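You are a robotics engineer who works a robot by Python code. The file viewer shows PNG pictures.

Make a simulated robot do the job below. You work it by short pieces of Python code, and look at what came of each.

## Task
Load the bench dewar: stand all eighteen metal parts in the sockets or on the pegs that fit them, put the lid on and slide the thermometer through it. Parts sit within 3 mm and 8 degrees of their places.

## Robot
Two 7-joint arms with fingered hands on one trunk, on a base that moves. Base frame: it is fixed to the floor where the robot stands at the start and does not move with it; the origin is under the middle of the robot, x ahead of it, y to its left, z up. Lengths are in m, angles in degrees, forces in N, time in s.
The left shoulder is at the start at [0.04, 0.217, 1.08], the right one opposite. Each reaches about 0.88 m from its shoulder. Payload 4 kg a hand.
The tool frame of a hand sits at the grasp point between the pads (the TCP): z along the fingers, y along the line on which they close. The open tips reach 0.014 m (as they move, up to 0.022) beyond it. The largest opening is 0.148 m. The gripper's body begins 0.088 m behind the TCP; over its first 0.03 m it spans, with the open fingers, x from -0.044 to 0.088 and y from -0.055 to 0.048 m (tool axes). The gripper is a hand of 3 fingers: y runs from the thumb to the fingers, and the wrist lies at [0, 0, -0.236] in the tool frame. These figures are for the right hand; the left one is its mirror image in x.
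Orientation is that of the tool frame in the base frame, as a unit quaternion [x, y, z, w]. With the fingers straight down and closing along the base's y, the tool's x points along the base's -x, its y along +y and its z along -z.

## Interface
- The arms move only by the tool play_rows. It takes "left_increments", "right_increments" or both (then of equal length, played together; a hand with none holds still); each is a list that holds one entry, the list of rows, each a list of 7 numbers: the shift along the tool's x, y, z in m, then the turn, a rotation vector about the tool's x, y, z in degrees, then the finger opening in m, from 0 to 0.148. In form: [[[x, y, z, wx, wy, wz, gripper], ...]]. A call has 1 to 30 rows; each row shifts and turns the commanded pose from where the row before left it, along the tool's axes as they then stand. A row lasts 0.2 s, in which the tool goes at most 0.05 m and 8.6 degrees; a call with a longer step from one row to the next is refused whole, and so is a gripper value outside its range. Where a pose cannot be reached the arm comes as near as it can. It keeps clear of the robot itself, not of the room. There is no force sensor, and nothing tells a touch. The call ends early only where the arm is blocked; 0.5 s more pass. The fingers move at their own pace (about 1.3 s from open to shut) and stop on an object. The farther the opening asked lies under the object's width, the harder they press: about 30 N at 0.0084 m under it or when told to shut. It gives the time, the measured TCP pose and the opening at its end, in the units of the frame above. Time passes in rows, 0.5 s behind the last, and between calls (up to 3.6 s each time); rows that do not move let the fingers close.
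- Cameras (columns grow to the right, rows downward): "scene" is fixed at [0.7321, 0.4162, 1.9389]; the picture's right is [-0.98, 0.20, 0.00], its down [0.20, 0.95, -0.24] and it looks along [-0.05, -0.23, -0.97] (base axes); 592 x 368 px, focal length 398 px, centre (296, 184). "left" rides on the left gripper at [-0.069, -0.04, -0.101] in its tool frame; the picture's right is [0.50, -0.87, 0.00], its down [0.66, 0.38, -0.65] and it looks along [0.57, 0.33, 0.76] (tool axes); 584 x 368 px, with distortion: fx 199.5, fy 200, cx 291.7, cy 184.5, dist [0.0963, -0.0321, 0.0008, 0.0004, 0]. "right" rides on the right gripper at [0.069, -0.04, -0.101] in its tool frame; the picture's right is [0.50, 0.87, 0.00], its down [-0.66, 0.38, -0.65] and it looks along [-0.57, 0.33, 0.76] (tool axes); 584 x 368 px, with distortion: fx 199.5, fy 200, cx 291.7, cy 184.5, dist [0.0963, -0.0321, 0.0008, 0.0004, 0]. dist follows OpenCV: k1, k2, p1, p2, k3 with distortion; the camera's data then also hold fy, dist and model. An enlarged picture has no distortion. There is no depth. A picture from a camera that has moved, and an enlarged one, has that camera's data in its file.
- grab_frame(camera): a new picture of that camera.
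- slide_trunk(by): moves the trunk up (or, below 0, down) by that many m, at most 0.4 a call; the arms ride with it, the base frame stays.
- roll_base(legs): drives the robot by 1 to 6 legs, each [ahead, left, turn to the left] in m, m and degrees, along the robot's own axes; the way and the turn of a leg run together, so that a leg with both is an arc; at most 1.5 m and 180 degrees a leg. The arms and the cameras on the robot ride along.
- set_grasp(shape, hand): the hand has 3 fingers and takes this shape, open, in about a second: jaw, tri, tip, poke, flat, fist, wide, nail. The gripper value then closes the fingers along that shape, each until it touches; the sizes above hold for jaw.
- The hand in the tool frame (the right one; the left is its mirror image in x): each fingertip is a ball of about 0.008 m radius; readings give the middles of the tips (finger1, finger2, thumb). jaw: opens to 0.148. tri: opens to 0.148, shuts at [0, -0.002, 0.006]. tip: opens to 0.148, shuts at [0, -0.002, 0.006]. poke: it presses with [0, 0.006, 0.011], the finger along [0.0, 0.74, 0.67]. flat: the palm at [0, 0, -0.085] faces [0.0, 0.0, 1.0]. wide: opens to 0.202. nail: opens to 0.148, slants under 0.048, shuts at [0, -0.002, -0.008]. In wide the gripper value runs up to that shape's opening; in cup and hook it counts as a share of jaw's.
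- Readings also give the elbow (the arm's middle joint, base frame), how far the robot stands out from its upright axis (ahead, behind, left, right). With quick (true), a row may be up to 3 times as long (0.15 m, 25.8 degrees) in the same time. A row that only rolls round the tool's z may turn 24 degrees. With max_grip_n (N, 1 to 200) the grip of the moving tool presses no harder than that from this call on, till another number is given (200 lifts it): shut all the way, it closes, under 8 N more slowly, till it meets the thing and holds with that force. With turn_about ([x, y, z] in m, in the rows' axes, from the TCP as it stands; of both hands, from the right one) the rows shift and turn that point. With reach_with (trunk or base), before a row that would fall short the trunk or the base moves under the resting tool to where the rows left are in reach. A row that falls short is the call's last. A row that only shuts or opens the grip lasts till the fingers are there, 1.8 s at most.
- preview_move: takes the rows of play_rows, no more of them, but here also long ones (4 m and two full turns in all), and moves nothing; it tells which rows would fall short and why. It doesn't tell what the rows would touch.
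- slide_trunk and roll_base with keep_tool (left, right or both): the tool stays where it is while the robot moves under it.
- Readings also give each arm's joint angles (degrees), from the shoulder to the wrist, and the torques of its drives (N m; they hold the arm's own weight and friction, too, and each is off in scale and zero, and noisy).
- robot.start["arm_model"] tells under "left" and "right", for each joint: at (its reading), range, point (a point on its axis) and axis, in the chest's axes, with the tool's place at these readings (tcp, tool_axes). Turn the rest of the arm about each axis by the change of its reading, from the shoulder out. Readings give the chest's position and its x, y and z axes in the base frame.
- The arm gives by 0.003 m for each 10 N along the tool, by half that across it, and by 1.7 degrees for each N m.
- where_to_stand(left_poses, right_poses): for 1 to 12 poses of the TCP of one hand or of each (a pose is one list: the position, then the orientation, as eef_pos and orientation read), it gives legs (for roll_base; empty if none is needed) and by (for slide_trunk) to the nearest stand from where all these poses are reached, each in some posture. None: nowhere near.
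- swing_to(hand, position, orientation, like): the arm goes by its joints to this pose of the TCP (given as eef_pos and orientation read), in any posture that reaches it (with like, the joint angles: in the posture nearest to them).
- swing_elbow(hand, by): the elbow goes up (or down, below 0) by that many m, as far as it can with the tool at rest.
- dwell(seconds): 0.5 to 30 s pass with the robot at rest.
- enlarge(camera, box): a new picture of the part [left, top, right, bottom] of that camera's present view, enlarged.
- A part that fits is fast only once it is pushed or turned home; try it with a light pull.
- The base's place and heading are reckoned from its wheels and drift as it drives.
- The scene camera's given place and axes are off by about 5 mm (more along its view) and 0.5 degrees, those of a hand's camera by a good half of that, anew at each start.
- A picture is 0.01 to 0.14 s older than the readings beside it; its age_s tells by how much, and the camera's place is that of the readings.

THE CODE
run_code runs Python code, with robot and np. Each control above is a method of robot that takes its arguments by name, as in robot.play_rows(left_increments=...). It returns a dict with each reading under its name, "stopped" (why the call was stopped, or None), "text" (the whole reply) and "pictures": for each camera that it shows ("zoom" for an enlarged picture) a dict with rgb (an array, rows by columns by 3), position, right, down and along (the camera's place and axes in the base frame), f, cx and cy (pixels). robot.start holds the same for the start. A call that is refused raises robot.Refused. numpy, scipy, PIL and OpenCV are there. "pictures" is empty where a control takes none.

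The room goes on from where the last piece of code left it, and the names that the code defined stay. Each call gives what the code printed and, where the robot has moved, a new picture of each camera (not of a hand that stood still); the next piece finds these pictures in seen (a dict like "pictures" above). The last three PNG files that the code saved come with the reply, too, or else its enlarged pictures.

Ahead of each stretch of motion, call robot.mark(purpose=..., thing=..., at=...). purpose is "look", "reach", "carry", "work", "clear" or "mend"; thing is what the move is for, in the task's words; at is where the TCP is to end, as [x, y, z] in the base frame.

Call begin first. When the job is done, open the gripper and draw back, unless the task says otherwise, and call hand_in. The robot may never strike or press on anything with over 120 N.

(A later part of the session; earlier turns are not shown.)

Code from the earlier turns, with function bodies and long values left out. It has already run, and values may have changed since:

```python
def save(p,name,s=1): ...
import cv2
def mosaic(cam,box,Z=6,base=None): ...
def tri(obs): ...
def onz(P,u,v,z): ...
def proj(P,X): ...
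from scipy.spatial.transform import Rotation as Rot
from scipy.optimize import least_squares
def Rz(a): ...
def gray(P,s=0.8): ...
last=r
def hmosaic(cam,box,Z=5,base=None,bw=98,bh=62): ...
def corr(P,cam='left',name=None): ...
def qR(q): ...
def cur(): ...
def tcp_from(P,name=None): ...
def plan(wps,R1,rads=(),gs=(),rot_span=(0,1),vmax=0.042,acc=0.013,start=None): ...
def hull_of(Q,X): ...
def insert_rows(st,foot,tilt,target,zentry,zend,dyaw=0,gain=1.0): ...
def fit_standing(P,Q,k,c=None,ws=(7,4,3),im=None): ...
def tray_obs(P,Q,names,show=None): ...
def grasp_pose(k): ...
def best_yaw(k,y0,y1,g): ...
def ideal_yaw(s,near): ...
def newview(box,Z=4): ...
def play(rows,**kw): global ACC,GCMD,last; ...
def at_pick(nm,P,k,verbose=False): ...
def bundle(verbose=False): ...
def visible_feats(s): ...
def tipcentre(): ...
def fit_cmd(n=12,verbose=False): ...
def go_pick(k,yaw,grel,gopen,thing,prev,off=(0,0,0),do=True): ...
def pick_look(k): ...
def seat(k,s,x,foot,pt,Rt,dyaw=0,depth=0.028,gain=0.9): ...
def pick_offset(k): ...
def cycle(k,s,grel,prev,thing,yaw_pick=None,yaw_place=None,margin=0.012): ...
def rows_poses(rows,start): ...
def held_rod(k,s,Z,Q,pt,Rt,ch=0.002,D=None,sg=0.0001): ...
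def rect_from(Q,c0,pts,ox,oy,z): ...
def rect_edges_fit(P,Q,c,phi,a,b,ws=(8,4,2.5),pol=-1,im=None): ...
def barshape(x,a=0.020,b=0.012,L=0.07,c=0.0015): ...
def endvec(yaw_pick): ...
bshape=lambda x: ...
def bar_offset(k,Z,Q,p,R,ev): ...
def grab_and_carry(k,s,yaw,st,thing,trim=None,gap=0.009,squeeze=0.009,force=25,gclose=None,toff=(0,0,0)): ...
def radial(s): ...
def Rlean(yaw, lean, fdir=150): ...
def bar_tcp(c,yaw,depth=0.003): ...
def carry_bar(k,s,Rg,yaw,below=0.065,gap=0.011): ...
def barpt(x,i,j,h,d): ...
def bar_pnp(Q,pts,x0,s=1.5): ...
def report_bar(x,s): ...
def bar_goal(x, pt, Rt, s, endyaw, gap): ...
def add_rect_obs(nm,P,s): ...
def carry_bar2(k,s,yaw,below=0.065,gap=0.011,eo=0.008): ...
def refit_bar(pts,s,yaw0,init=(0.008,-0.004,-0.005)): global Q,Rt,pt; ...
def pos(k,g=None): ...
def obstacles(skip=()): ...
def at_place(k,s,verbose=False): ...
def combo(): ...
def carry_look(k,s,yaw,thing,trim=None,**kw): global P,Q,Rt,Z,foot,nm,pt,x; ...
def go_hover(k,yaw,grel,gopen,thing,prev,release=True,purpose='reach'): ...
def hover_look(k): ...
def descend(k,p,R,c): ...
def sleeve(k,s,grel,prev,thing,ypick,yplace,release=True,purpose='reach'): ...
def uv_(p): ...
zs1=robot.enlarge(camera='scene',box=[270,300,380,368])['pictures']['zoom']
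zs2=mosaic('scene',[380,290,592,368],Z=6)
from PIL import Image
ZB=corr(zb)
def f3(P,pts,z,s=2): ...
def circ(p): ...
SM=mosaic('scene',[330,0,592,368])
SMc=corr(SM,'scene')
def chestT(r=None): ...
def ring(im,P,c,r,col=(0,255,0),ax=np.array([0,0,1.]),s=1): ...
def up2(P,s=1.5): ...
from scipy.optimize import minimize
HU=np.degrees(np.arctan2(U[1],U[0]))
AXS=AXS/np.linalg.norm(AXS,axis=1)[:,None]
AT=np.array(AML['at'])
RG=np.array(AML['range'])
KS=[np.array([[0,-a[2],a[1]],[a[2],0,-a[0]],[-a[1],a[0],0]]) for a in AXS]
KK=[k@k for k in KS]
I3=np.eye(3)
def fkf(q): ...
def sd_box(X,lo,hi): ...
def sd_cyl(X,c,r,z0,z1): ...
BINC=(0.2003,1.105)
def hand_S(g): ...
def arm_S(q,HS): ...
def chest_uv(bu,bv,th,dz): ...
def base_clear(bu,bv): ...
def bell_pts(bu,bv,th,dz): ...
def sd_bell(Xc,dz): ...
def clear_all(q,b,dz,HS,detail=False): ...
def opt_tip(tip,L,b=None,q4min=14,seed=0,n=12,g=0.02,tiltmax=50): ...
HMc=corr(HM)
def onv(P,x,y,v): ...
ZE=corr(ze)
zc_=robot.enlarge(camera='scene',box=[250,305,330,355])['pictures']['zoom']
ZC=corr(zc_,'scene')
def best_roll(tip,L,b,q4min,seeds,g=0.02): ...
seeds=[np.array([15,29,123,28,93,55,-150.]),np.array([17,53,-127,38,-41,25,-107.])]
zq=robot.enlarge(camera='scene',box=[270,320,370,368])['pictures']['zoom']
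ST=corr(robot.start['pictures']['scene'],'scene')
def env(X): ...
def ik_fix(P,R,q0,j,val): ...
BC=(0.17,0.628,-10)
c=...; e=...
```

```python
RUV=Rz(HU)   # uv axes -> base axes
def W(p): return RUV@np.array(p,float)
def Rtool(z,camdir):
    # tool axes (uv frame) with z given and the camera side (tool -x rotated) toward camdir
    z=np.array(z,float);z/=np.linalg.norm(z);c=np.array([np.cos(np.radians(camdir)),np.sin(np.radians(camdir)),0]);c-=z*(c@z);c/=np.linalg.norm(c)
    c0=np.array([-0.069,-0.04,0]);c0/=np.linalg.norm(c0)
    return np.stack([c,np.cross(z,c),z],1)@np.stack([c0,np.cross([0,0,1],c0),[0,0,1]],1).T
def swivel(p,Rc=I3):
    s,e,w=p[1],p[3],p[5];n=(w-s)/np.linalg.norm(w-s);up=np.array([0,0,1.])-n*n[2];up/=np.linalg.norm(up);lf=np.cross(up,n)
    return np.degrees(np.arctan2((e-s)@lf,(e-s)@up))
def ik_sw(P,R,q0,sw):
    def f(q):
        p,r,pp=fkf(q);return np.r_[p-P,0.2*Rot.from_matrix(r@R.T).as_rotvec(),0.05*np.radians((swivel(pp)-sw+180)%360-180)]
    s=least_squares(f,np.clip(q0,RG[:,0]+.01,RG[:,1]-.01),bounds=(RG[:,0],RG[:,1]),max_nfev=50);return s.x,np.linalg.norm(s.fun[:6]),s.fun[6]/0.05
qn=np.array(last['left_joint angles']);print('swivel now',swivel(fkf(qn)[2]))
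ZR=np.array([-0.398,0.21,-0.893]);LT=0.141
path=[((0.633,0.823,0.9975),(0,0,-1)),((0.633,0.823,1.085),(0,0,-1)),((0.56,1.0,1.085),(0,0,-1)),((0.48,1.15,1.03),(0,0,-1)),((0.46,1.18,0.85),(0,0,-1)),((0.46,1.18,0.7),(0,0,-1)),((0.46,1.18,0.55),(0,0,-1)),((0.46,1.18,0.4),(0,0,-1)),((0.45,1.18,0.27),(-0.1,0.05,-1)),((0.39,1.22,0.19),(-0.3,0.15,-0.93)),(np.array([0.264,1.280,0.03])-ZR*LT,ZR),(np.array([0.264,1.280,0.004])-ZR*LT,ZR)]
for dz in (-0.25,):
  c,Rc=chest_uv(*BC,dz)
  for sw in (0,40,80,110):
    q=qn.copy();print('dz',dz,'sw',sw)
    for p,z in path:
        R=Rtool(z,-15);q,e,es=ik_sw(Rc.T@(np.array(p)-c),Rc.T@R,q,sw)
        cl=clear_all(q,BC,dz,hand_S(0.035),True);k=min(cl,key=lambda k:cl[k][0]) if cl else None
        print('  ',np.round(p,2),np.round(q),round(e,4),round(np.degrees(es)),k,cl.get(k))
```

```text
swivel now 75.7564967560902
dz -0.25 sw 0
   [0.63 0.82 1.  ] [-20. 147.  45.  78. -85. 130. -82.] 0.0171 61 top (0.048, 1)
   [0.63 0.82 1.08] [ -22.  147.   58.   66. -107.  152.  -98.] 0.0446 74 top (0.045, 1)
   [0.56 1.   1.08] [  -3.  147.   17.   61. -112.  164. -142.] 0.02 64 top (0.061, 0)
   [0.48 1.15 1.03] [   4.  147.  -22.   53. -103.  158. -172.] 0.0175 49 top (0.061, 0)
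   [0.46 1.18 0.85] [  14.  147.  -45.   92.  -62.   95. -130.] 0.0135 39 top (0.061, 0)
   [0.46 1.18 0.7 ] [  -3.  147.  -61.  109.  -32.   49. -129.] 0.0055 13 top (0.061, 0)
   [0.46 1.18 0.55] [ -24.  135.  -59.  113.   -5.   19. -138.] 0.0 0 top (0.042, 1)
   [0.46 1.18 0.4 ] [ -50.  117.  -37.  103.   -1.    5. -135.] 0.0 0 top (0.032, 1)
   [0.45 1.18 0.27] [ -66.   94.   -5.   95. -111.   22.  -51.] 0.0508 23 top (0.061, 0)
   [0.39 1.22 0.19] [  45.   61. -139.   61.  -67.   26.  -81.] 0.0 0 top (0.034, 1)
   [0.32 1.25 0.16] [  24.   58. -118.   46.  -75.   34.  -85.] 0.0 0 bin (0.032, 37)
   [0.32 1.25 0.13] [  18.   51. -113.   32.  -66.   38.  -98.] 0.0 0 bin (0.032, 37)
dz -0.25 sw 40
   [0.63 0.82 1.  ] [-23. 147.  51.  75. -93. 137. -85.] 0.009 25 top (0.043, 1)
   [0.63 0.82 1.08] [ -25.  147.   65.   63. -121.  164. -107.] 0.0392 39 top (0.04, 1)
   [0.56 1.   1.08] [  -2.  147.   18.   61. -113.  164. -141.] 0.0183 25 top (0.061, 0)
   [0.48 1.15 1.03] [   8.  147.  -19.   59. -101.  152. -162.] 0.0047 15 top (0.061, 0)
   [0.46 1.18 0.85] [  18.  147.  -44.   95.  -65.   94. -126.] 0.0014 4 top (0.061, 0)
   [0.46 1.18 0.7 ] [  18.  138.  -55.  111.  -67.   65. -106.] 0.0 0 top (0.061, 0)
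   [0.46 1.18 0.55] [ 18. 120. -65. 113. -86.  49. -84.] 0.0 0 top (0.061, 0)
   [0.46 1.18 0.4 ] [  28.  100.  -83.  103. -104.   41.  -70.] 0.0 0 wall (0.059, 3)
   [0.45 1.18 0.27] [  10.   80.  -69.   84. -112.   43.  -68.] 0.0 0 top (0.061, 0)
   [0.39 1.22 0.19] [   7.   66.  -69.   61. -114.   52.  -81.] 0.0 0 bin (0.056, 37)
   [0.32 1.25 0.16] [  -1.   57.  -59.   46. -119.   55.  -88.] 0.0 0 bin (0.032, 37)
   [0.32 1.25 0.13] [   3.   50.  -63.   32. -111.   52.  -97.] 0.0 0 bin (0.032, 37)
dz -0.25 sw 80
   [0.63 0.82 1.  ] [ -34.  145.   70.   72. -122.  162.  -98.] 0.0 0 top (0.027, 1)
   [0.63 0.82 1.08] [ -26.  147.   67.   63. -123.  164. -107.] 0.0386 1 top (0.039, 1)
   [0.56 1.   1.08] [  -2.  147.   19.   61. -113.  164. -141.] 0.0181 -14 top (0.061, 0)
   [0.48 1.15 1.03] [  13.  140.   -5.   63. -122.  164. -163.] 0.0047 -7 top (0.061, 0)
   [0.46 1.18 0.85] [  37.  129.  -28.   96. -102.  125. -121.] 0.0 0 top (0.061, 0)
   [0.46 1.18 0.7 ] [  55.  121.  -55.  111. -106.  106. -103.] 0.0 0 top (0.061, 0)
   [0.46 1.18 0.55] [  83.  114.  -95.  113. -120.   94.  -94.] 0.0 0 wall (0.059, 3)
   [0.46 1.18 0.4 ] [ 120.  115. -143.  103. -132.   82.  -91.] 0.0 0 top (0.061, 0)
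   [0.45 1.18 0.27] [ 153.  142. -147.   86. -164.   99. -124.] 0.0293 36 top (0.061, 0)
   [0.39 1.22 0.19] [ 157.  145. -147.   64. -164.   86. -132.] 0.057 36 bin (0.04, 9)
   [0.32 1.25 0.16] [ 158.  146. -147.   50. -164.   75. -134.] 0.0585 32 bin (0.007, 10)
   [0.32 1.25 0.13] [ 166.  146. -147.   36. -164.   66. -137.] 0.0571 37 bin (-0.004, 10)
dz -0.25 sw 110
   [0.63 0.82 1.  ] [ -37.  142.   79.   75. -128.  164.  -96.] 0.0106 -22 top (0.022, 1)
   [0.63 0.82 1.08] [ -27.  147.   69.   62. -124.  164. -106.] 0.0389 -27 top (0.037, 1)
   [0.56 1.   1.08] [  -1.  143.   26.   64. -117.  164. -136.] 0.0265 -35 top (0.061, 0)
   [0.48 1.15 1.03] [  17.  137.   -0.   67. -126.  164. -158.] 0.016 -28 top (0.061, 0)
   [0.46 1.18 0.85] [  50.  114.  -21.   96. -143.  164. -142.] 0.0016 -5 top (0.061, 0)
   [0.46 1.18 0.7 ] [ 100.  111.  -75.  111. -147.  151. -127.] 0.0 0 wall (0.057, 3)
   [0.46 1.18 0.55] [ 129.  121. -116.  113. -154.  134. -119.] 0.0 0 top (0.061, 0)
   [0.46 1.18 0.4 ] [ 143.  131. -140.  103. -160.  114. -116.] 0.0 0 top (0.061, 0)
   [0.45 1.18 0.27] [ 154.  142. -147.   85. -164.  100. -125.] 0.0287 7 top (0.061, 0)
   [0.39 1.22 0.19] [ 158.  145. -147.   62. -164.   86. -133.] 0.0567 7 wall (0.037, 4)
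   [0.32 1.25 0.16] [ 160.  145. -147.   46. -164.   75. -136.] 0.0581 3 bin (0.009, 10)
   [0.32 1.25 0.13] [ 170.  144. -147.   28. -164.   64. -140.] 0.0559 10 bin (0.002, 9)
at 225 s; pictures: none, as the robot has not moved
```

```python
def jac(q):
    P,R,p=fkf(q);J=np.zeros((6,7));Rr=I3;d=np.radians(q-AT)
    for i in range(7):
        a=Rr@AXS[i];J[:3,i]=np.cross(a,P-p[i]);J[3:,i]=a*0.25;Rr=Rr@(I3+np.sin(d[i])*KS[i]+(1-np.cos(d[i]))*KK[i])
    return P,R,J
def track(q,P1,R1,n=None):
    P0,R0,_=fkf(q);rv=Rot.from_matrix(R1@R0.T).as_rotvec();n=n or int(max(np.linalg.norm(P1-P0)/0.01,np.linalg.norm(rv)/0.04,1))+1;out=[]
    for k in range(1,n+1):
        Pk=P0+(P1-P0)*k/n;Rk=Rot.from_rotvec(rv*k/n).as_matrix()@R0
        for it in range(5):
            P,R,J=jac(q);e=np.r_[Pk-P,0.25*Rot.from_matrix(Rk@R.T).as_rotvec()]
            mg=np.minimum(q-RG[:,0],RG[:,1]-q);w=np.clip(mg/15,0.02,1)
            dq=np.degrees(J.T@np.linalg.solve(J@J.T+1e-5*np.eye(6),e));away=np.sign(dq)==np.sign(RG.mean(1)-q);w=np.where(away,1,w)
            dq=np.degrees(w*(J.T@np.linalg.solve((J*w)@J.T+1e-5*np.eye(6),e)));q=np.clip(q+np.clip(dq,-5,5),RG[:,0]+1,RG[:,1]-1)
        P,R,_=fkf(q);out.append((q.copy(),np.linalg.norm(P-Pk)))
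    return out
def simulate(q,steps,g=0.035,verbose=True):
    # steps: (pos,R,base,dz)
    HS=hand_S(g);worst=(1,)
    for p,R,b,dz in steps:
        c,Rc=chest_uv(*b,dz);o=track(q,Rc.T@(np.array(p)-c),Rc.T@R);q=o[-1][0]
        cl=clear_all(q,b,dz,HS,True);k=min(cl,key=lambda k:cl[k][0]) if cl else None
        if verbose: print('  ',np.round(p,2),np.round(b,2),dz,np.round(q),'err %.4f'%o[-1][1],'sw %.0f'%swivel(fkf(q)[2]),k,cl.get(k))
    return q
S0=(0.037,0.262,-27.7);pn,Rn,_=cur();pn=uv_(pn);Rn=RUV.T@Rn
for b in [(0.147,0.62,-4),(0.165,0.628,-8)]:
    m,q=best_roll(np.array([0.264,1.280,0.004]),LT,b,32,seeds)[0];print(b,m,np.round(q),(Rz(b[2])@fkf(q)[1])[:,2],base_clear(*b[:2]))
for b,dz in [((0.165,0.628,-8),-0.15),((0.147,0.62,-4),-0.05)]:
    print(b,dz)
    steps=[(pn,Rn,S0,dz)]+[(pn,Rn,tuple(np.array(S0)+(np.array(b)-S0)*t),dz) for t in (0.33,0.66,1)]
    steps+=[((0.633,0.823,1.04),Rtool((0,0,-1),40),b,dz),((0.633,0.823,0.9975),Rtool((0,0,-1),40),b,dz),((0.633,0.823,1.085),Rtool((0,0,-1),40),b,dz)]
    steps+=[(p,Rtool(z,max(-15,40-20*i)),b,dz if i<6 else -0.25) for i,(p,z) in enumerate(path[2:])]
    simulate(qn.copy(),steps)
```

```text
(0.147, 0.62, -4) 0.02401350788140221 [  29.   28.  131.   32.   80.   49. -151.] [-0.3206  0.1871 -0.9286] {'pedal': 0.03210387858642749, 'leg': 0.05212497619047529, 't2': 0.020892236341740644}
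(0.165, 0.628, -8) 0.034714391668279325 [  22.   27.  120.   32.   92.   56. -154.] [-0.368   0.18   -0.9123] {'pedal': 0.024000000000000077, 'leg': 0.032768521711653675, 't2': 0.03680824797309934}
(0.165, 0.628, -8) -0.15
   [0.42 1.   1.  ] [  0.04   0.26 -27.7 ] -0.15 [  30.  130.  -48.   46. -111.  114.  -48.] err 0.0000 sw 68 None None
   [0.42 1.   1.  ] [  0.08   0.38 -21.2 ] -0.15 [  37.  140.  -39.   88. -112.  118.  -21.] err 0.0000 sw 72 None None
   [0.42 1.   1.  ] [  0.12   0.5  -14.7 ] -0.15 [  34.  141.  -20.  112. -106.  124.   -1.] err 0.0000 sw 73 None None
   [0.42 1.   1.  ] [ 0.16  0.63 -8.  ] -0.15 [ 22. 140.  10. 126. -91. 125.  22.] err 0.0000 sw 66 None None
   [0.63 0.82 1.04] [ 0.16  0.63 -8.  ] -0.15 [-28. 146.  52.  82. -88. 126. -21.] err 0.0006 sw 63 None None
   [0.63 0.82 1.  ] [ 0.16  0.63 -8.  ] -0.15 [-32. 142.  54.  90. -88. 119. -12.] err 0.0000 sw 66 None None
   [0.63 0.82 1.08] [ 0.16  0.63 -8.  ] -0.15 [ -33.  146.   66.   72. -109.  149.  -35.] err 0.0055 sw 75 None None
   [0.56 1.   1.08] [ 0.16  0.63 -8.  ] -0.15 [  -9.  132.   38.   80. -116.  157.  -62.] err 0.0000 sw 82 None None
   [0.48 1.15 1.03] [ 0.16  0.63 -8.  ] -0.15 [  20.  124.    1.   84. -122.  153. -101.] err 0.0000 sw 89 None None
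   [0.46 1.18 0.85] [ 0.16  0.63 -8.  ] -0.15 [  63.  111.  -45.  106. -125.  135. -101.] err 0.0000 sw 98 wall (0.06, 3)
   [0.46 1.18 0.7 ] [ 0.16  0.63 -8.  ] -0.15 [  78.  112.  -82.  113. -119.  103.  -97.] err 0.0000 sw 84 wall (0.057, 3)
   [0.46 1.18 0.55] [ 0.16  0.63 -8.  ] -0.15 [  81.  104. -113.  107. -117.   70.  -82.] err 0.0000 sw 65 wall (0.054, 3)
   [0.46 1.18 0.4 ] [ 0.16  0.63 -8.  ] -0.15 [  71.   83. -136.   88. -100.   29.  -66.] err 0.0000 sw 31 wall (0.067, 3)
   [0.45 1.18 0.27] [ 0.16  0.63 -8.  ] -0.25 [  66.   75. -137.   83.  -98.   30.  -63.] err 0.0000 sw 25 top (0.062, 1)
   [0.39 1.22 0.19] [ 0.16  0.63 -8.  ] -0.25 [  45.   61. -132.   59.  -77.   32.  -79.] err 0.0000 sw 8 top (0.049, 1)
   [0.32 1.25 0.16] [ 0.16  0.63 -8.  ] -0.25 [  30.   55. -128.   45.  -68.   34.  -87.] err 0.0000 sw -3 bin (0.032, 37)
   [0.32 1.25 0.13] [ 0.16  0.63 -8.  ] -0.25 [  22.   49. -120.   30.  -61.   39. -100.] err 0.0000 sw -2 bin (0.032, 37)
(0.147, 0.62, -4) -0.05
   [0.42 1.   1.  ] [  0.04   0.26 -27.7 ] -0.05 [  48.  128.  -60.   65. -117.  105.  -31.] err 0.0000 sw 74 None None
   [0.42 1.   1.  ] [  0.07   0.38 -19.88] -0.05 [  47.  131.  -48.  101. -119.  111.   -7.] err 0.0000 sw 76 None None
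   [0.42 1.   1.  ] [  0.11   0.5  -12.06] -0.05 [  37.  126.  -25.  123. -117.  121.   14.] err 0.0000 sw 79 None None
   [0.42 1.   1.  ] [ 0.15  0.62 -4.  ] -0.05 [   4.  123.   22.  138. -102.  121.   43.] err 0.0000 sw 74 None None
   [0.63 0.82 1.04] [ 0.15  0.62 -4.  ] -0.05 [-37. 146.  51.  92. -82. 105.  -8.] err 0.0000 sw 60 None None
   [0.63 0.82 1.  ] [ 0.15  0.62 -4.  ] -0.05 [-41. 144.  51.  97. -83.  99.  -2.] err 0.0000 sw 61 None None
   [0.63 0.82 1.08] [ 0.15  0.62 -4.  ] -0.05 [-38. 146.  58.  85. -89. 118. -15.] err 0.0007 sw 65 None None
   [0.56 1.   1.08] [ 0.15  0.62 -4.  ] -0.05 [ -19.  126.   40.   93. -101.  130.  -37.] err 0.0000 sw 79 None None
   [0.48 1.15 1.03] [ 0.15  0.62 -4.  ] -0.05 [  15.  111.    5.   95. -119.  138.  -82.] err 0.0000 sw 93 None None
   [0.46 1.18 0.85] [ 0.15  0.62 -4.  ] -0.05 [  52.  105.  -52.  107. -115.  107.  -85.] err 0.0000 sw 84 wall (0.06, 3)
   [0.46 1.18 0.7 ] [ 0.15  0.62 -4.  ] -0.05 [  50.   99.  -75.  105. -112.   76.  -85.] err 0.0000 sw 67 wall (0.057, 3)
   [0.46 1.18 0.55] [ 0.15  0.62 -4.  ] -0.05 [  41.   85.  -88.   91. -109.   51.  -76.] err 0.0000 sw 52 wall (0.062, 3)
   [0.46 1.18 0.4 ] [ 0.15  0.62 -4.  ] -0.05 [ 30.  65. -89.  61. -94.  36. -87.] err 0.0000 sw 44 None None
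   [0.45 1.18 0.27] [ 0.15  0.62 -4.  ] -0.25 [  39.   74.  -94.   78. -110.   49.  -75.] err 0.0000 sw 48 None None
   [0.39 1.22 0.19] [ 0.15  0.62 -4.  ] -0.25 [  32.   60.  -97.   52. -103.   52.  -87.] err 0.0000 sw 38 bin (0.056, 37)
   [0.32 1.25 0.16] [ 0.15  0.62 -4.  ] -0.25 [ 24.  53. -96.  37. -97.  51. -94.] err 0.0000 sw 29 bin (0.032, 37)
   [0.32 1.25 0.13] [ 0.15  0.62 -4.  ] -0.25 [  20.   36.  -87.    7.  -85.   57. -119.] err 0.0649 sw -143 bin (-0.009, 37)
at 225 s; pictures: none, as the robot has not moved
```

```python
DR=[np.eye(3),np.zeros(3)]
def fixP(P):
    if P.get('dr'): return P
    Q=dict(P);Q['dr']=True;Q['position']=DR[0]@np.array(P['position'])+DR[1]
    for k in ('right','down','along'): Q[k]=DR[0]@np.array(P[k])
    return Q
_corr0,_tcp0,_hm0,_cur0=corr,tcp_from,hmosaic,cur
def corr(P,cam='left',name=None):
    gray(P);return _corr0(P if cam=='scene' else fixP(P),cam,name)
def tcp_from(P,name=None): return _tcp0(fixP(P),name)
def hmosaic(*a,**k): return fixP(_hm0(*a,**k))
def cur():
    p,R,g=_cur0();return DR[0]@p+DR[1],DR[0]@R,g
def state(r=None,quiet=False):
    r=last if r is None else r
    x,y,h=r['robot x, y, heading'];b=uv_(DR[0]@np.array([x,y,0])+DR[1]);h=h+np.degrees(np.arctan2(DR[0][1,0],DR[0][0,0]))-HU
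    cp=uv_(DR[0]@np.array(r['chest position'])+DR[1]);q=np.array(r['left_joint angles']);dz=cp[2]-1.0795
    bb=(cp[0]-0.0043*np.cos(np.radians(h)),cp[1]-0.0043*np.sin(np.radians(h)),h)
    if not quiet:
        print('base',np.round([b[0],b[1],h],4),'chest',np.round(cp,4),'travel',r['trunk travel left (down, up)'],'q',q,'sw %.0f'%swivel(fkf(q)[2]),'stop',r['stopped'])
        print('  tcp',np.round(uv_(cur()[0]),4),'elbow',np.round(uv_(DR[0]@np.array(r['left_elbow'])+DR[1]),3),clear_all(q,bb,dz,hand_S(max(r['left_grip_width'],0.01)),True),{k:round(v,3) for k,v in base_clear(b[0],b[1]).items()})
    return q,bb,dz
state()
# reference picture of the corner for later drift checks
REF=corr(_hm0('left',[60,0,584,368],Z=2));save(REF,'ref.png')
robot.mark(purpose='mend',thing='fetch the fallen bar: get low to fit into the corner',at=[float(a) for a in last['left_eef_pos']])
last=robot.slide_trunk(by=-0.145,keep_tool='left');state();print(last['clock'])
sp=robot.grab_frame(camera='scene')['pictures']['scene'];save(sp,'s_now.png',2)
```

```text
base [  0.0372   0.2615 -27.7011] chest [0.042  0.2628 1.0802] travel [-0.25, 0.256] q [  56.4  128.2  -67.1   72.4 -119.1  100.7  -24. ] sw 76 stop None
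  tcp [0.419  0.9995 0.9987] elbow [0.171 0.782 1.2  ] {} {'pedal': 0.401, 'leg': 0.388, 't2': 0.187}
base [  0.0372   0.2615 -27.7011] chest [0.0409 0.264  0.9363] travel [-0.105, 0.401] q [  33.2  130.9  -48.6   49.5 -113.2  114.1  -46.5] sw 70 stop None
  tcp [0.4192 1.0004 0.9998] elbow [0.218 0.744 1.132] {} {'pedal': 0.401, 'leg': 0.388, 't2': 0.187}
227.3
at 227 s; pictures: scene, right, ref.png, s_now.png
```

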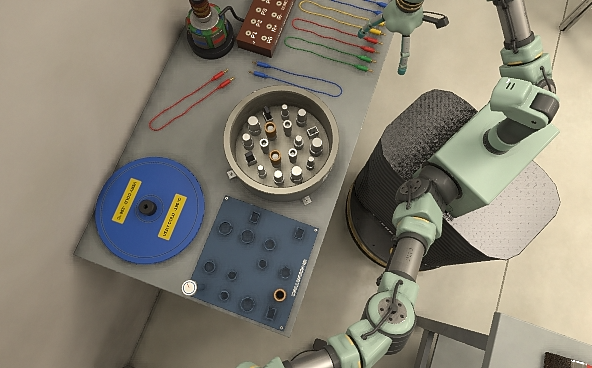

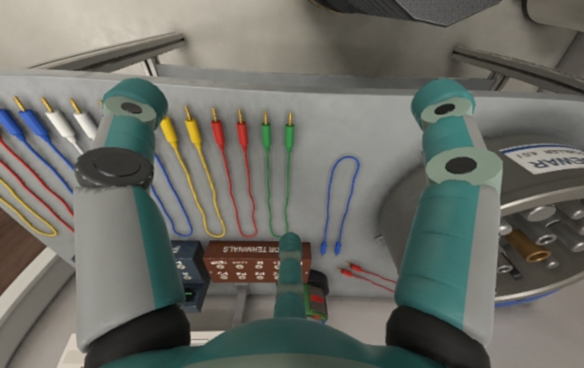

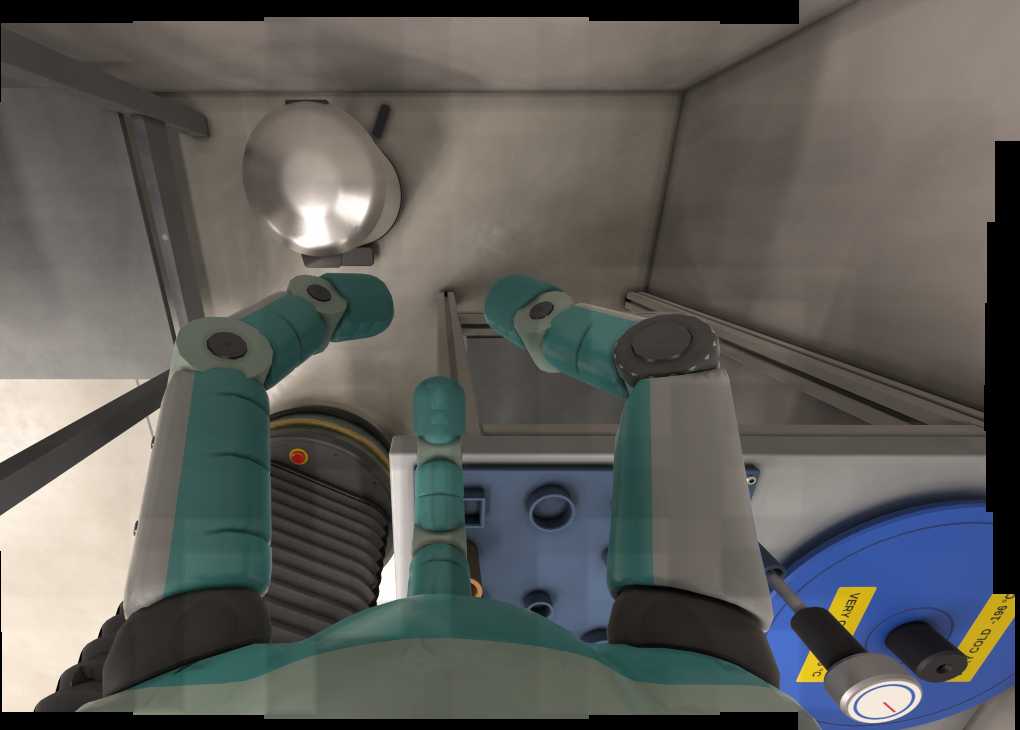

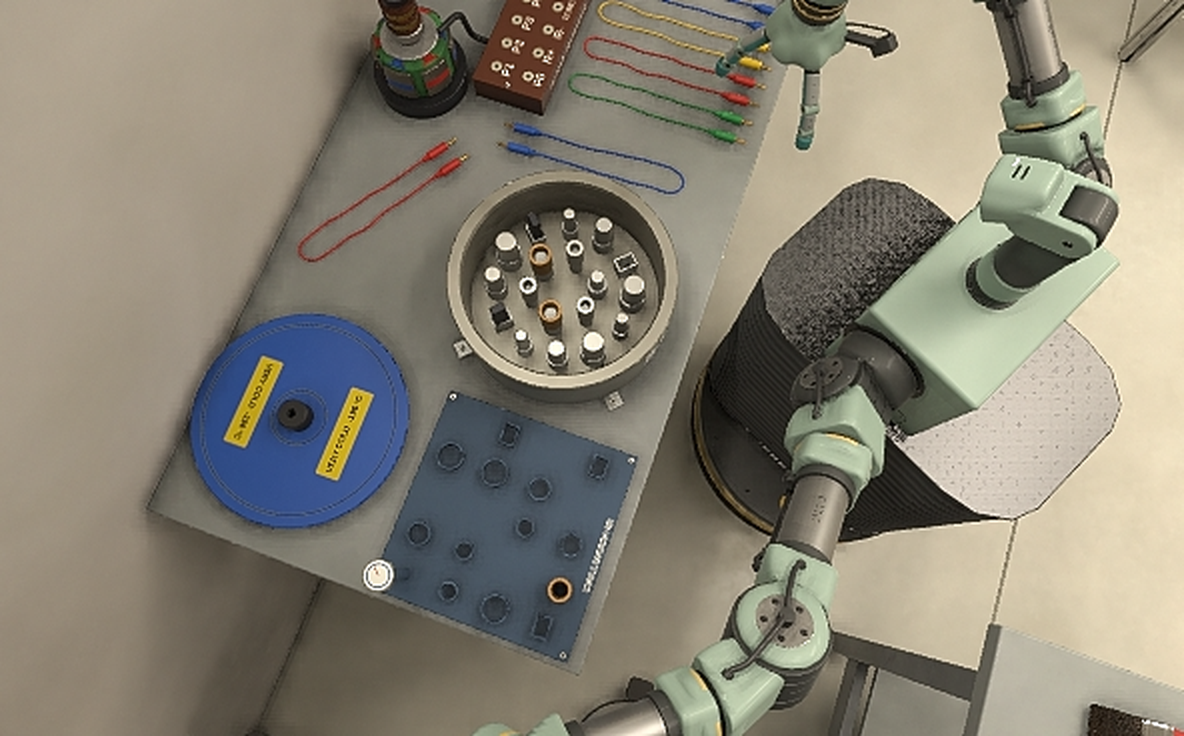

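```python
SM2=mosaic('scene',[370,80,570,280]);SM2c=corr(SM2,'scene');print(SM2['rgb'].shape)
im=SM2['rgb'].copy();c,Rc=chest_uv(0.0372,0.2615,-27.7,0)
def outline(a=0.145,b=0.085,r=0.07):
    return np.array([[sx*a+r*np.cos(t),sy*b+r*np.sin(t),0] for (sx,sy),t0 in zip([(1,1),(-1,1),(-1,-1),(1,-1)],np.radians([0,90,180,270])) for t in t0+np.linspace(0,np.pi/2,12)])
X=outline()@Rc.T+[0.0372,0.2615,0.795]
for x,y in proj(SM2c,X@RUV.T): cv2.circle(im,(int(x),int(y)),3,(255,0,0),-1)
Image.fromarray(im).save('a.png')
RB=hmosaic('right',[300,0,520,70],Z=5);RBc=corr(RB,'right');im=RB['rgb'].copy()
for x,y in proj(RBc,X@RUV.T): cv2.circle(im,(int(np.clip(x,-9,9999)),int(np.clip(y,-9,9999))),3,(255,0,0),-1)
Image.fromarray(im).save('b.png')
```

```text
(1200, 1200, 3)
at 227 s; pictures: a.png, b.png
```

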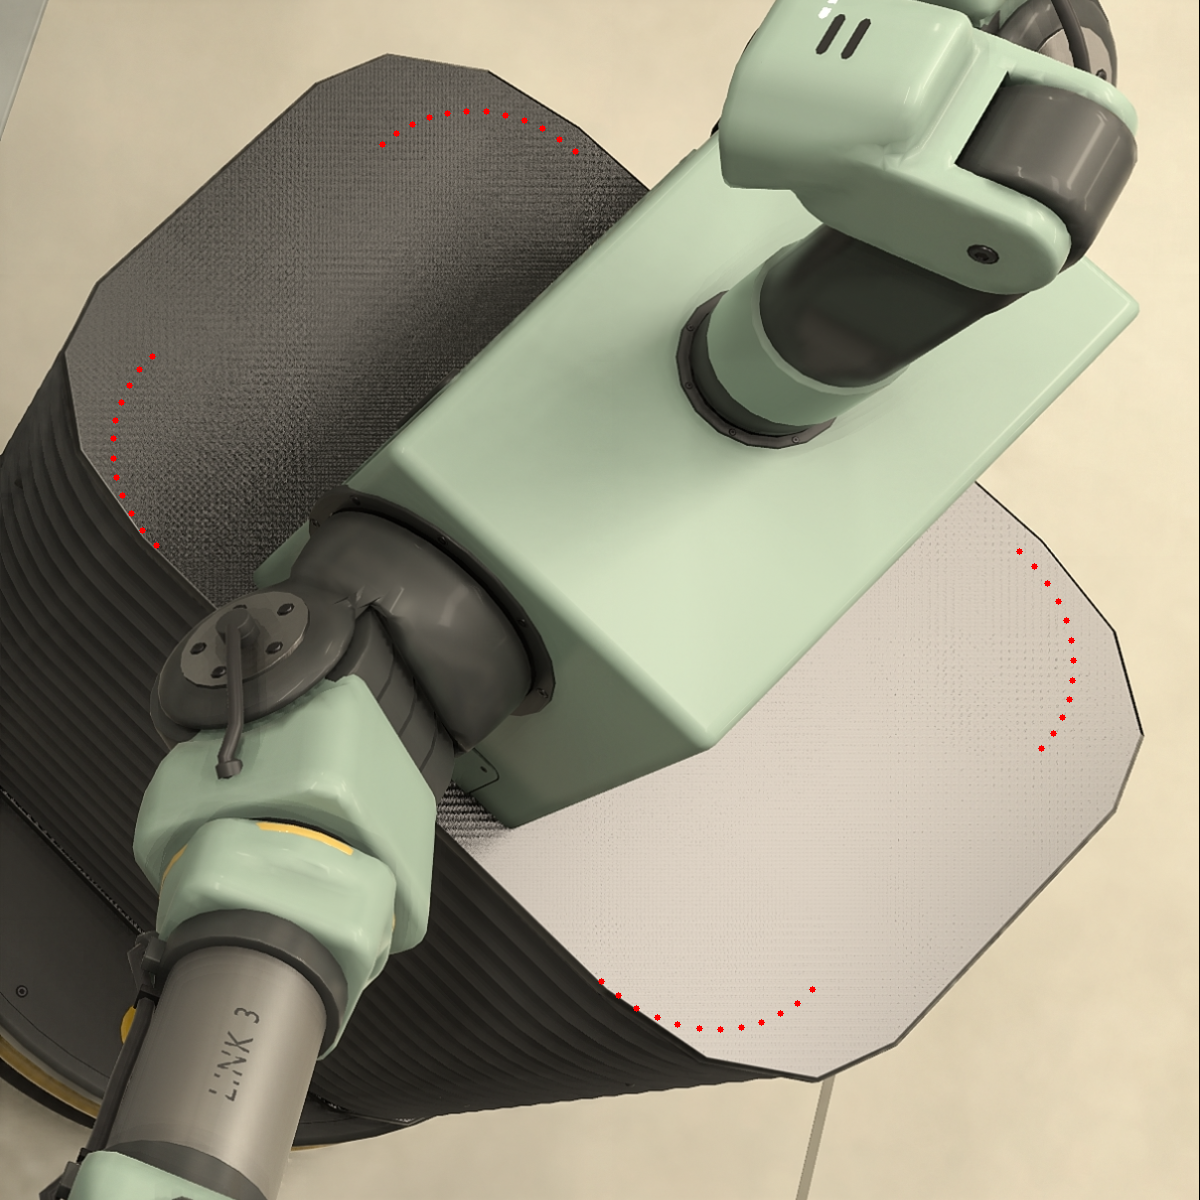

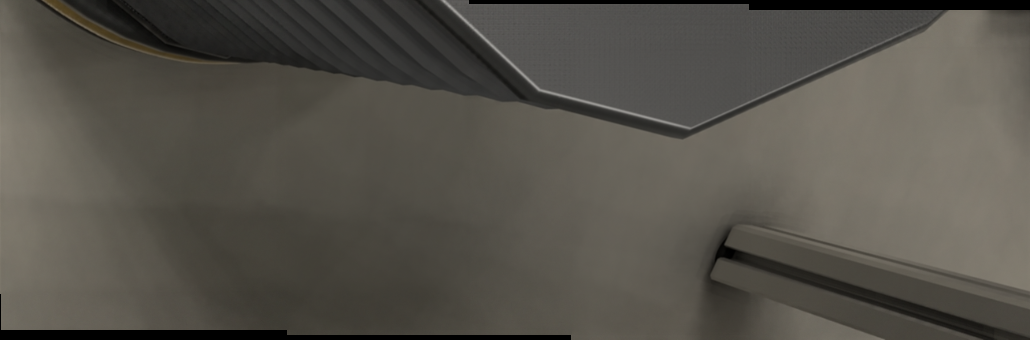

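```python
c,Rc=chest_uv(0.0372,0.2615,-27.7,0);cb=np.array([0.0372,0.2615,0])
def tob(p): return Rc.T@(uv_(p)-cb)
for a,b_ in [((97,284),(540,92)),((62,353),(686,132)),((80,450),(932,25))]:
    p,e=tri([(SM2c,*a),(RBc,*b_)]);print('two cams',np.round(tob(p),4),np.round(e[0],4))
s=1180/1572
old=[(585/s,320/s),(527/s,346/s),(343/s,516/s),(311/s,570/s),(1162/s,148/s+900),(1137/s,213/s+900),(952/s,409/s+900),(888/s,442/s+900)]
new=[(385,53),(316,82),(97,284),(62,353),(1143,737),(1115,813),(896,1048),(818,1081)]
So=dict(SMc);So['position']=SMc['position']-[0,0,0.1439]
for a,b_ in zip(old,new):
    p,e=tri([(So,*a),(SM2c,*b_)]);print('parallax',np.round(tob(p),4),np.round(e[0],4))
for z in (0.795,0.82,0.85): print(z,[np.round(tob(onz(SM2c,*a,z))[:2],3) for a in new+[(80,450),(708,1060),(1115,632),(490,70)]])
```

```text
two cams [0.2562 0.0812 0.8057] 0.0035
two cams [0.2429 0.1199 0.8043] 0.0032
two cams [0.2015 0.1505 0.8064] 0.0029
parallax [ 0.2236 -0.0634  0.886 ] 0.0142
parallax [ 0.2353 -0.0288  0.8848] 0.0146
parallax [0.2303 0.1362 0.9168] 0.0145
parallax [0.2196 0.1699 0.9148] 0.013
parallax [-0.2232 -0.1132  0.8152] 0.0146
parallax [-0.2457 -0.0909  0.7886] 0.0147
parallax [-0.254   0.0608  0.7629] 0.0152
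parallax [-0.2532  0.0829  0.7219] 0.0138
0.795 [array([ 0.249, -0.124]), array([ 0.262, -0.086]), array([0.261, 0.078]), array([0.247, 0.117]), array([-0.245, -0.126]), array([-0.259, -0.086]), array([-0.259,  0.077]), array([-0.244,  0.116]), array([0.205, 0.147]), array([-0.203,  0.146]), array([-0.203, -0.157]), array([ 0.205, -0.157])]
0.82 [array([ 0.246, -0.108]), array([ 0.259, -0.071]), array([0.258, 0.089]), array([0.244, 0.128]), array([-0.237, -0.11 ]), array([-0.251, -0.071]), array([-0.251,  0.088]), array([-0.236,  0.126]), array([0.203, 0.157]), array([-0.196,  0.156]), array([-0.196, -0.141]), array([ 0.203, -0.141])]
0.85 [array([ 0.242, -0.09 ]), array([ 0.255, -0.053]), array([0.254, 0.102]), array([0.24, 0.14]), array([-0.227, -0.091]), array([-0.241, -0.053]), array([-0.241,  0.102]), array([-0.227,  0.139]), array([0.2  , 0.169]), array([-0.188,  0.167]), array([-0.187, -0.121]), array([ 0.201, -0.121])]
at 227 s; pictures: none, as the robot has not moved
```

```python
for z in (0.80,0.85,0.90,0.945): print(z,[np.round(tob(onz(SMc,*a,z))[:2],3).tolist() for a in old])
Lb=hmosaic('left',[150,170,300,320],Z=5);save(Lb,'a.png')
im=SM['rgb'][300:1700].copy();Image.fromarray(im).resize((1100,980)).save('b.png')
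```

```text
0.8 [[0.235, -0.225], [0.249, -0.181], [0.248, 0.005], [0.236, 0.049], [-0.26, -0.229], [-0.276, -0.182], [-0.275, 0.004], [-0.261, 0.049]]
0.85 [[0.229, -0.189], [0.243, -0.147], [0.242, 0.031], [0.23, 0.073], [-0.244, -0.192], [-0.259, -0.148], [-0.258, 0.03], [-0.244, 0.073]]
0.9 [[0.224, -0.153], [0.237, -0.113], [0.236, 0.057], [0.224, 0.097], [-0.227, -0.156], [-0.242, -0.114], [-0.241, 0.056], [-0.228, 0.097]]
0.945 [[0.219, -0.121], [0.231, -0.082], [0.23, 0.08], [0.219, 0.119], [-0.213, -0.124], [-0.226, -0.083], [-0.225, 0.079], [-0.213, 0.119]]
at 227 s; pictures: a.png, b.png
```

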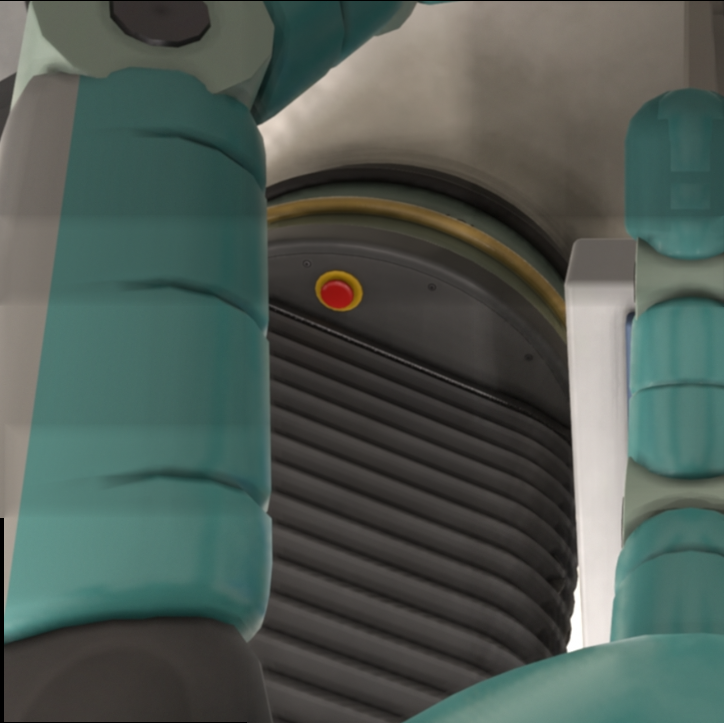

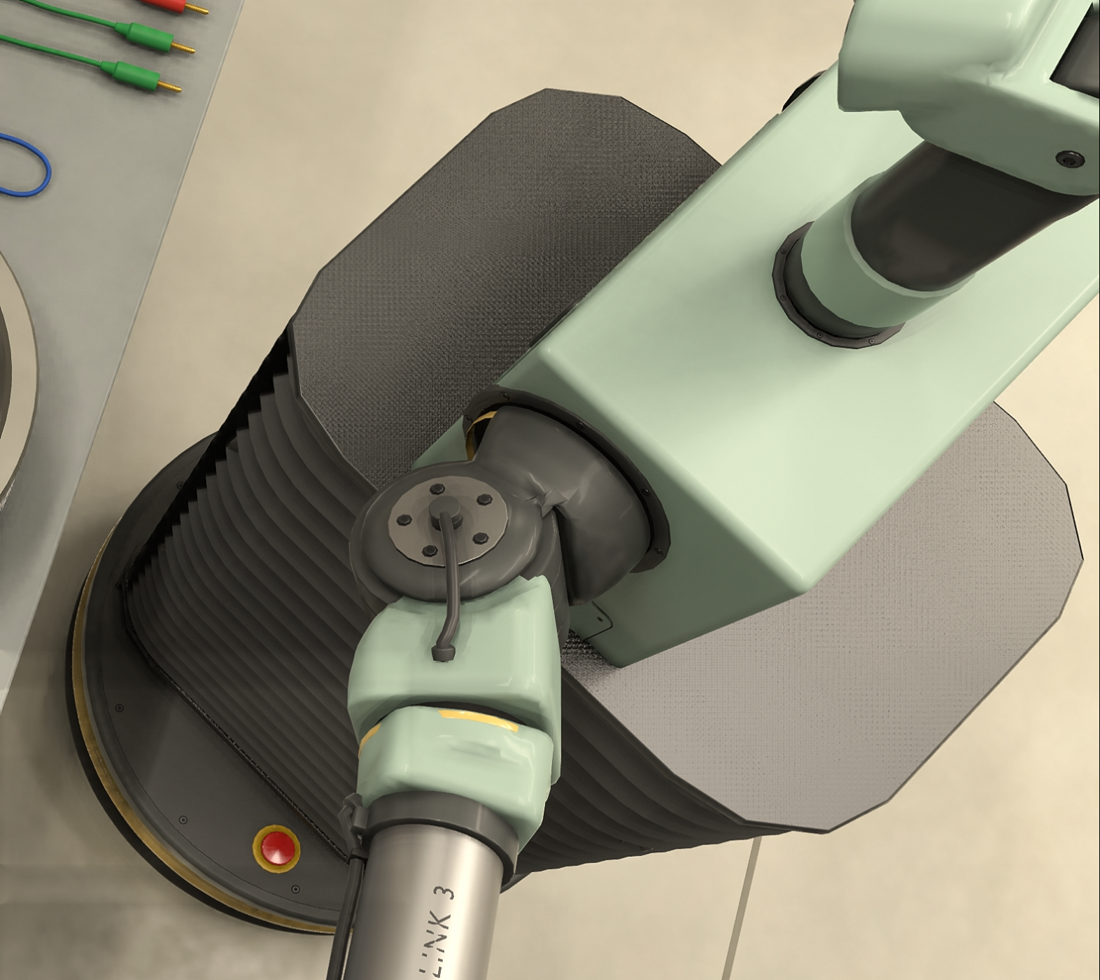

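```python
print(last['stands out'])
def bell(b,dz):
    a=np.interp(dz,[-0.25,-0.144,0,0.1],[0.284,0.261,0.231,0.21]);c=[(a,0.083),(a-0.013,0.121),(a-0.055,0.153),(0,0.153)]
    c=np.array(c+[(-x,y) for x,y in c[::-1]]);c=np.r_[c,(c*[1,-1])[::-1],c[:1]]
    E=np.concatenate([np.linspace(c[i],c[i+1],8) for i in range(len(c)-1)])
    X=np.concatenate([np.c_[E,np.full(len(E),z)] for z in np.r_[np.arange(0.2,0.949+dz,0.02),0.949+dz]])@Rz(b[2]).T+[b[0],b[1],0]
    return {k:round(float(v.min()),3) for k,v in env(X).items() if v.min()<0.06}
def sd_bell(Xc,dz):
    a=np.interp(dz,[-0.25,-0.144,0,0.1],[0.284,0.261,0.231,0.21])
    d=np.abs(Xc[:,:2])-[a-0.06,0.093];r=np.linalg.norm(np.maximum(d,0),axis=1)+np.minimum(d.max(1),0)-0.06
    z=Xc[:,2]+0.13;return np.where((r>0)&(z>0),np.hypot(r,z),np.maximum(r,z))
qc=np.array(last['left_joint angles']);TH=uv_(np.array([0.9722,0.3668,0.9985]));print(TH)
for b,dz in [((0.12,0.55,-15),-0.145),((0.12,0.56,-22),-0.145),((0.166,0.626,-14),-0.2),((0.166,0.626,-20),-0.2),((0.166,0.626,-26),-0.2),((0.166,0.626,-26),-0.25)]:
    print(b,dz,bell(b,dz),{k:round(v,3) for k,v in base_clear(*b[:2]).items()})
    steps=[(pn,Rn,tuple(np.array(S0)+(np.array(b)-S0)*t),dz) for t in (0.33,0.66,1)]
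    q=simulate(qc.copy(),steps,verbose=False)
    simulate(q,[((TH[0],TH[1],z),Rtool((0,0,-1),40),b,dz) for z in (1.035,0.9975,1.075)])
for b in [(0.166,0.626,-12),(0.166,0.626,-18),(0.166,0.626,-24)]:
    m,q=best_roll(np.array([0.264,1.280,0.004]),LT,b,30,seeds)[0];print(b,m,np.round(q),(Rz(b[2])@fkf(q)[1])[:,2],bell(b,-0.25))
```

```text
[0.465, 0.276, 0.887, 0.33]
[0.6331 0.8241 0.9985]
(0.12, 0.55, -15) -0.145 {'top': 0.013, 'rail': 0.024, 't2top': 0.016, 't2': 0.028} {'pedal': 0.104, 'leg': 0.116, 't2': 0.02}
   [0.63 0.82 1.03] [  0.12   0.55 -15.  ] -0.145 [-17. 142.  24.  78. -83. 121. -35.] err 0.0000 sw 57 None None
   [0.63 0.82 1.  ] [  0.12   0.55 -15.  ] -0.145 [-18. 138.  26.  85. -83. 115. -28.] err 0.0000 sw 59 None None
   [0.63 0.82 1.08] [  0.12   0.55 -15.  ] -0.145 [-18. 146.  25.  69. -87. 131. -45.] err 0.0000 sw 55 None None
(0.12, 0.56, -22) -0.145 {'top': 0.013, 'rail': 0.023, 't2top': 0.016, 't2': 0.031} {'pedal': 0.094, 'leg': 0.11, 't2': 0.016}
   [0.63 0.82 1.03] [  0.12   0.56 -22.  ] -0.145 [ -8. 138.  17.  83. -86. 123. -32.] err 0.0000 sw 61 None None
   [0.63 0.82 1.  ] [  0.12   0.56 -22.  ] -0.145 [ -8. 133.  18.  90. -86. 117. -25.] err 0.0000 sw 65 None None
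   [0.63 0.82 1.08] [  0.12   0.56 -22.  ] -0.145 [ -8. 142.  16.  75. -87. 130. -42.] err 0.0000 sw 58 None None
(0.166, 0.626, -14) -0.2 {'rail': 0.021, 't2': 0.041} {'pedal': 0.026, 'leg': 0.033, 't2': 0.038}
   [0.63 0.82 1.03] [  0.17   0.63 -14.  ] -0.2 [-19. 146.  42.  78. -89. 135. -30.] err 0.0003 sw 61 top (0.053, 0)
   [0.63 0.82 1.  ] [  0.17   0.63 -14.  ] -0.2 [-21. 141.  45.  86. -88. 128. -20.] err 0.0000 sw 65 top (0.053, 0)
   [0.63 0.82 1.08] [  0.17   0.63 -14.  ] -0.2 [ -23.  146.   53.   67. -112.  158.  -48.] err 0.0054 sw 71 top (0.053, 0)
(0.166, 0.626, -20) -0.2 {'rail': 0.021, 't2': 0.039} {'pedal': 0.026, 'leg': 0.033, 't2': 0.038}
   [0.63 0.82 1.03] [  0.17   0.63 -20.  ] -0.2 [-11. 142.  34.  82. -89. 135. -29.] err 0.0000 sw 64 top (0.033, 0)
   [0.63 0.82 1.  ] [  0.17   0.63 -20.  ] -0.2 [-13. 137.  37.  90. -89. 129. -19.] err 0.0000 sw 68 top (0.033, 0)
   [0.63 0.82 1.08] [  0.17   0.63 -20.  ] -0.2 [-12. 146.  35.  72. -98. 148. -42.] err 0.0006 sw 63 top (0.033, 0)
(0.166, 0.626, -26) -0.2 {'rail': 0.021, 't2': 0.031} {'pedal': 0.026, 'leg': 0.033, 't2': 0.038}
   [0.63 0.82 1.03] [  0.17   0.63 -26.  ] -0.2 [  -6.  136.   34.   86. -100.  145.  -29.] err 0.0000 sw 75 top (0.015, 0)
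   [0.63 0.82 1.  ] [  0.17   0.63 -26.  ] -0.2 [  -8.  130.   38.   94. -100.  140.  -20.] err 0.0000 sw 80 top (0.015, 0)
   [0.63 0.82 1.08] [  0.17   0.63 -26.  ] -0.2 [  -5.  142.   29.   76. -101.  151.  -42.] err 0.0000 sw 68 top (0.015, 0)
(0.166, 0.626, -26) -0.25 {'t2': 0.02} {'pedal': 0.026, 'leg': 0.033, 't2': 0.038}
   [0.63 0.82 1.03] [  0.17   0.63 -26.  ] -0.25 [  -5.  144.   28.   73. -103.  154.  -46.] err 0.0000 sw 66 top (0.011, 0)
   [0.63 0.82 1.  ] [  0.17   0.63 -26.  ] -0.25 [  -6.  137.   35.   83. -103.  149.  -33.] err 0.0000 sw 75 top (0.006, 1)
   [0.63 0.82 1.08] [  0.17   0.63 -26.  ] -0.25 [  -6.  146.   20.   62. -107.  163.  -66.] err 0.0396 sw 63 top (0.011, 0)
(0.166, 0.626, -12) 0.036063574359445065 [  18.   29.  123.   30.   93.   56. -153.] [-0.3813  0.1886 -0.905 ] {'t2': 0.031}
(0.166, 0.626, -18) 0.034974174658902235 [  12.   30.  127.   30.   97.   55. -154.] [-0.3871  0.2032 -0.8994] {'t2': 0.028}
(0.166, 0.626, -24) 0.017342673792948737 [   7.   26.  124.   30.   94.   51. -150.] [-0.4466  0.3309 -0.8313] {'t2': 0.024}
at 227 s; pictures: none, as the robot has not moved
```

```python
pr=np.array(last['right_eef_pos']);Rr_=qR(last['right_orientation']);cp,cR=chestT()
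tg=cp+cR@np.array([0.25,-0.29,0.20])
rows,tr=plan([tg],Rr_,gs=[(0,0.148)],start=(pr,Rr_),vmax=0.045)
pv=robot.preview_move(right_increments=[rows]);print(len(rows),pv['text'])
if 'every row' in pv['text']:
    robot.mark(purpose='mend',thing='fetch the fallen bar: idle hand out of the way',at=[float(a) for a in tg])
    last=robot.play_rows(right_increments=[rows]);print(last['right_eef_pos'],last['right_elbow'],last['right_joint angles'],last['stopped'])
    if last['stopped'] is None:
        robot.mark(purpose='mend',thing='fetch the fallen bar: get low to fit into the corner',at=[float(a) for a in np.array(last['left_eef_pos'])-[0,0,0.053]])
        last=robot.slide_trunk(by=-0.053);state();print(last['stands out'])
SM2=mosaic('scene',[370,80,570,280]);SM2c=corr(SM2,'scene');save(SM2,'a.png')
```

```text
12 right hand would fall short: row 11, 12 (row 11: joint 1, 6 at its end (1 is at the shoulder); short by 0.015 m and 0.0 degrees; another posture of the arm reaches the last pose; with reach_with the robot looks for a place from which the rows are in reach)
right fingertips at the last pose, as now bent (base frame): [[0.049, -0.077, 1.132], [0.121, -0.199, 1.132], [-0.021, -0.2, 1.132]]
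at 227 s; pictures: scene, a.png
```

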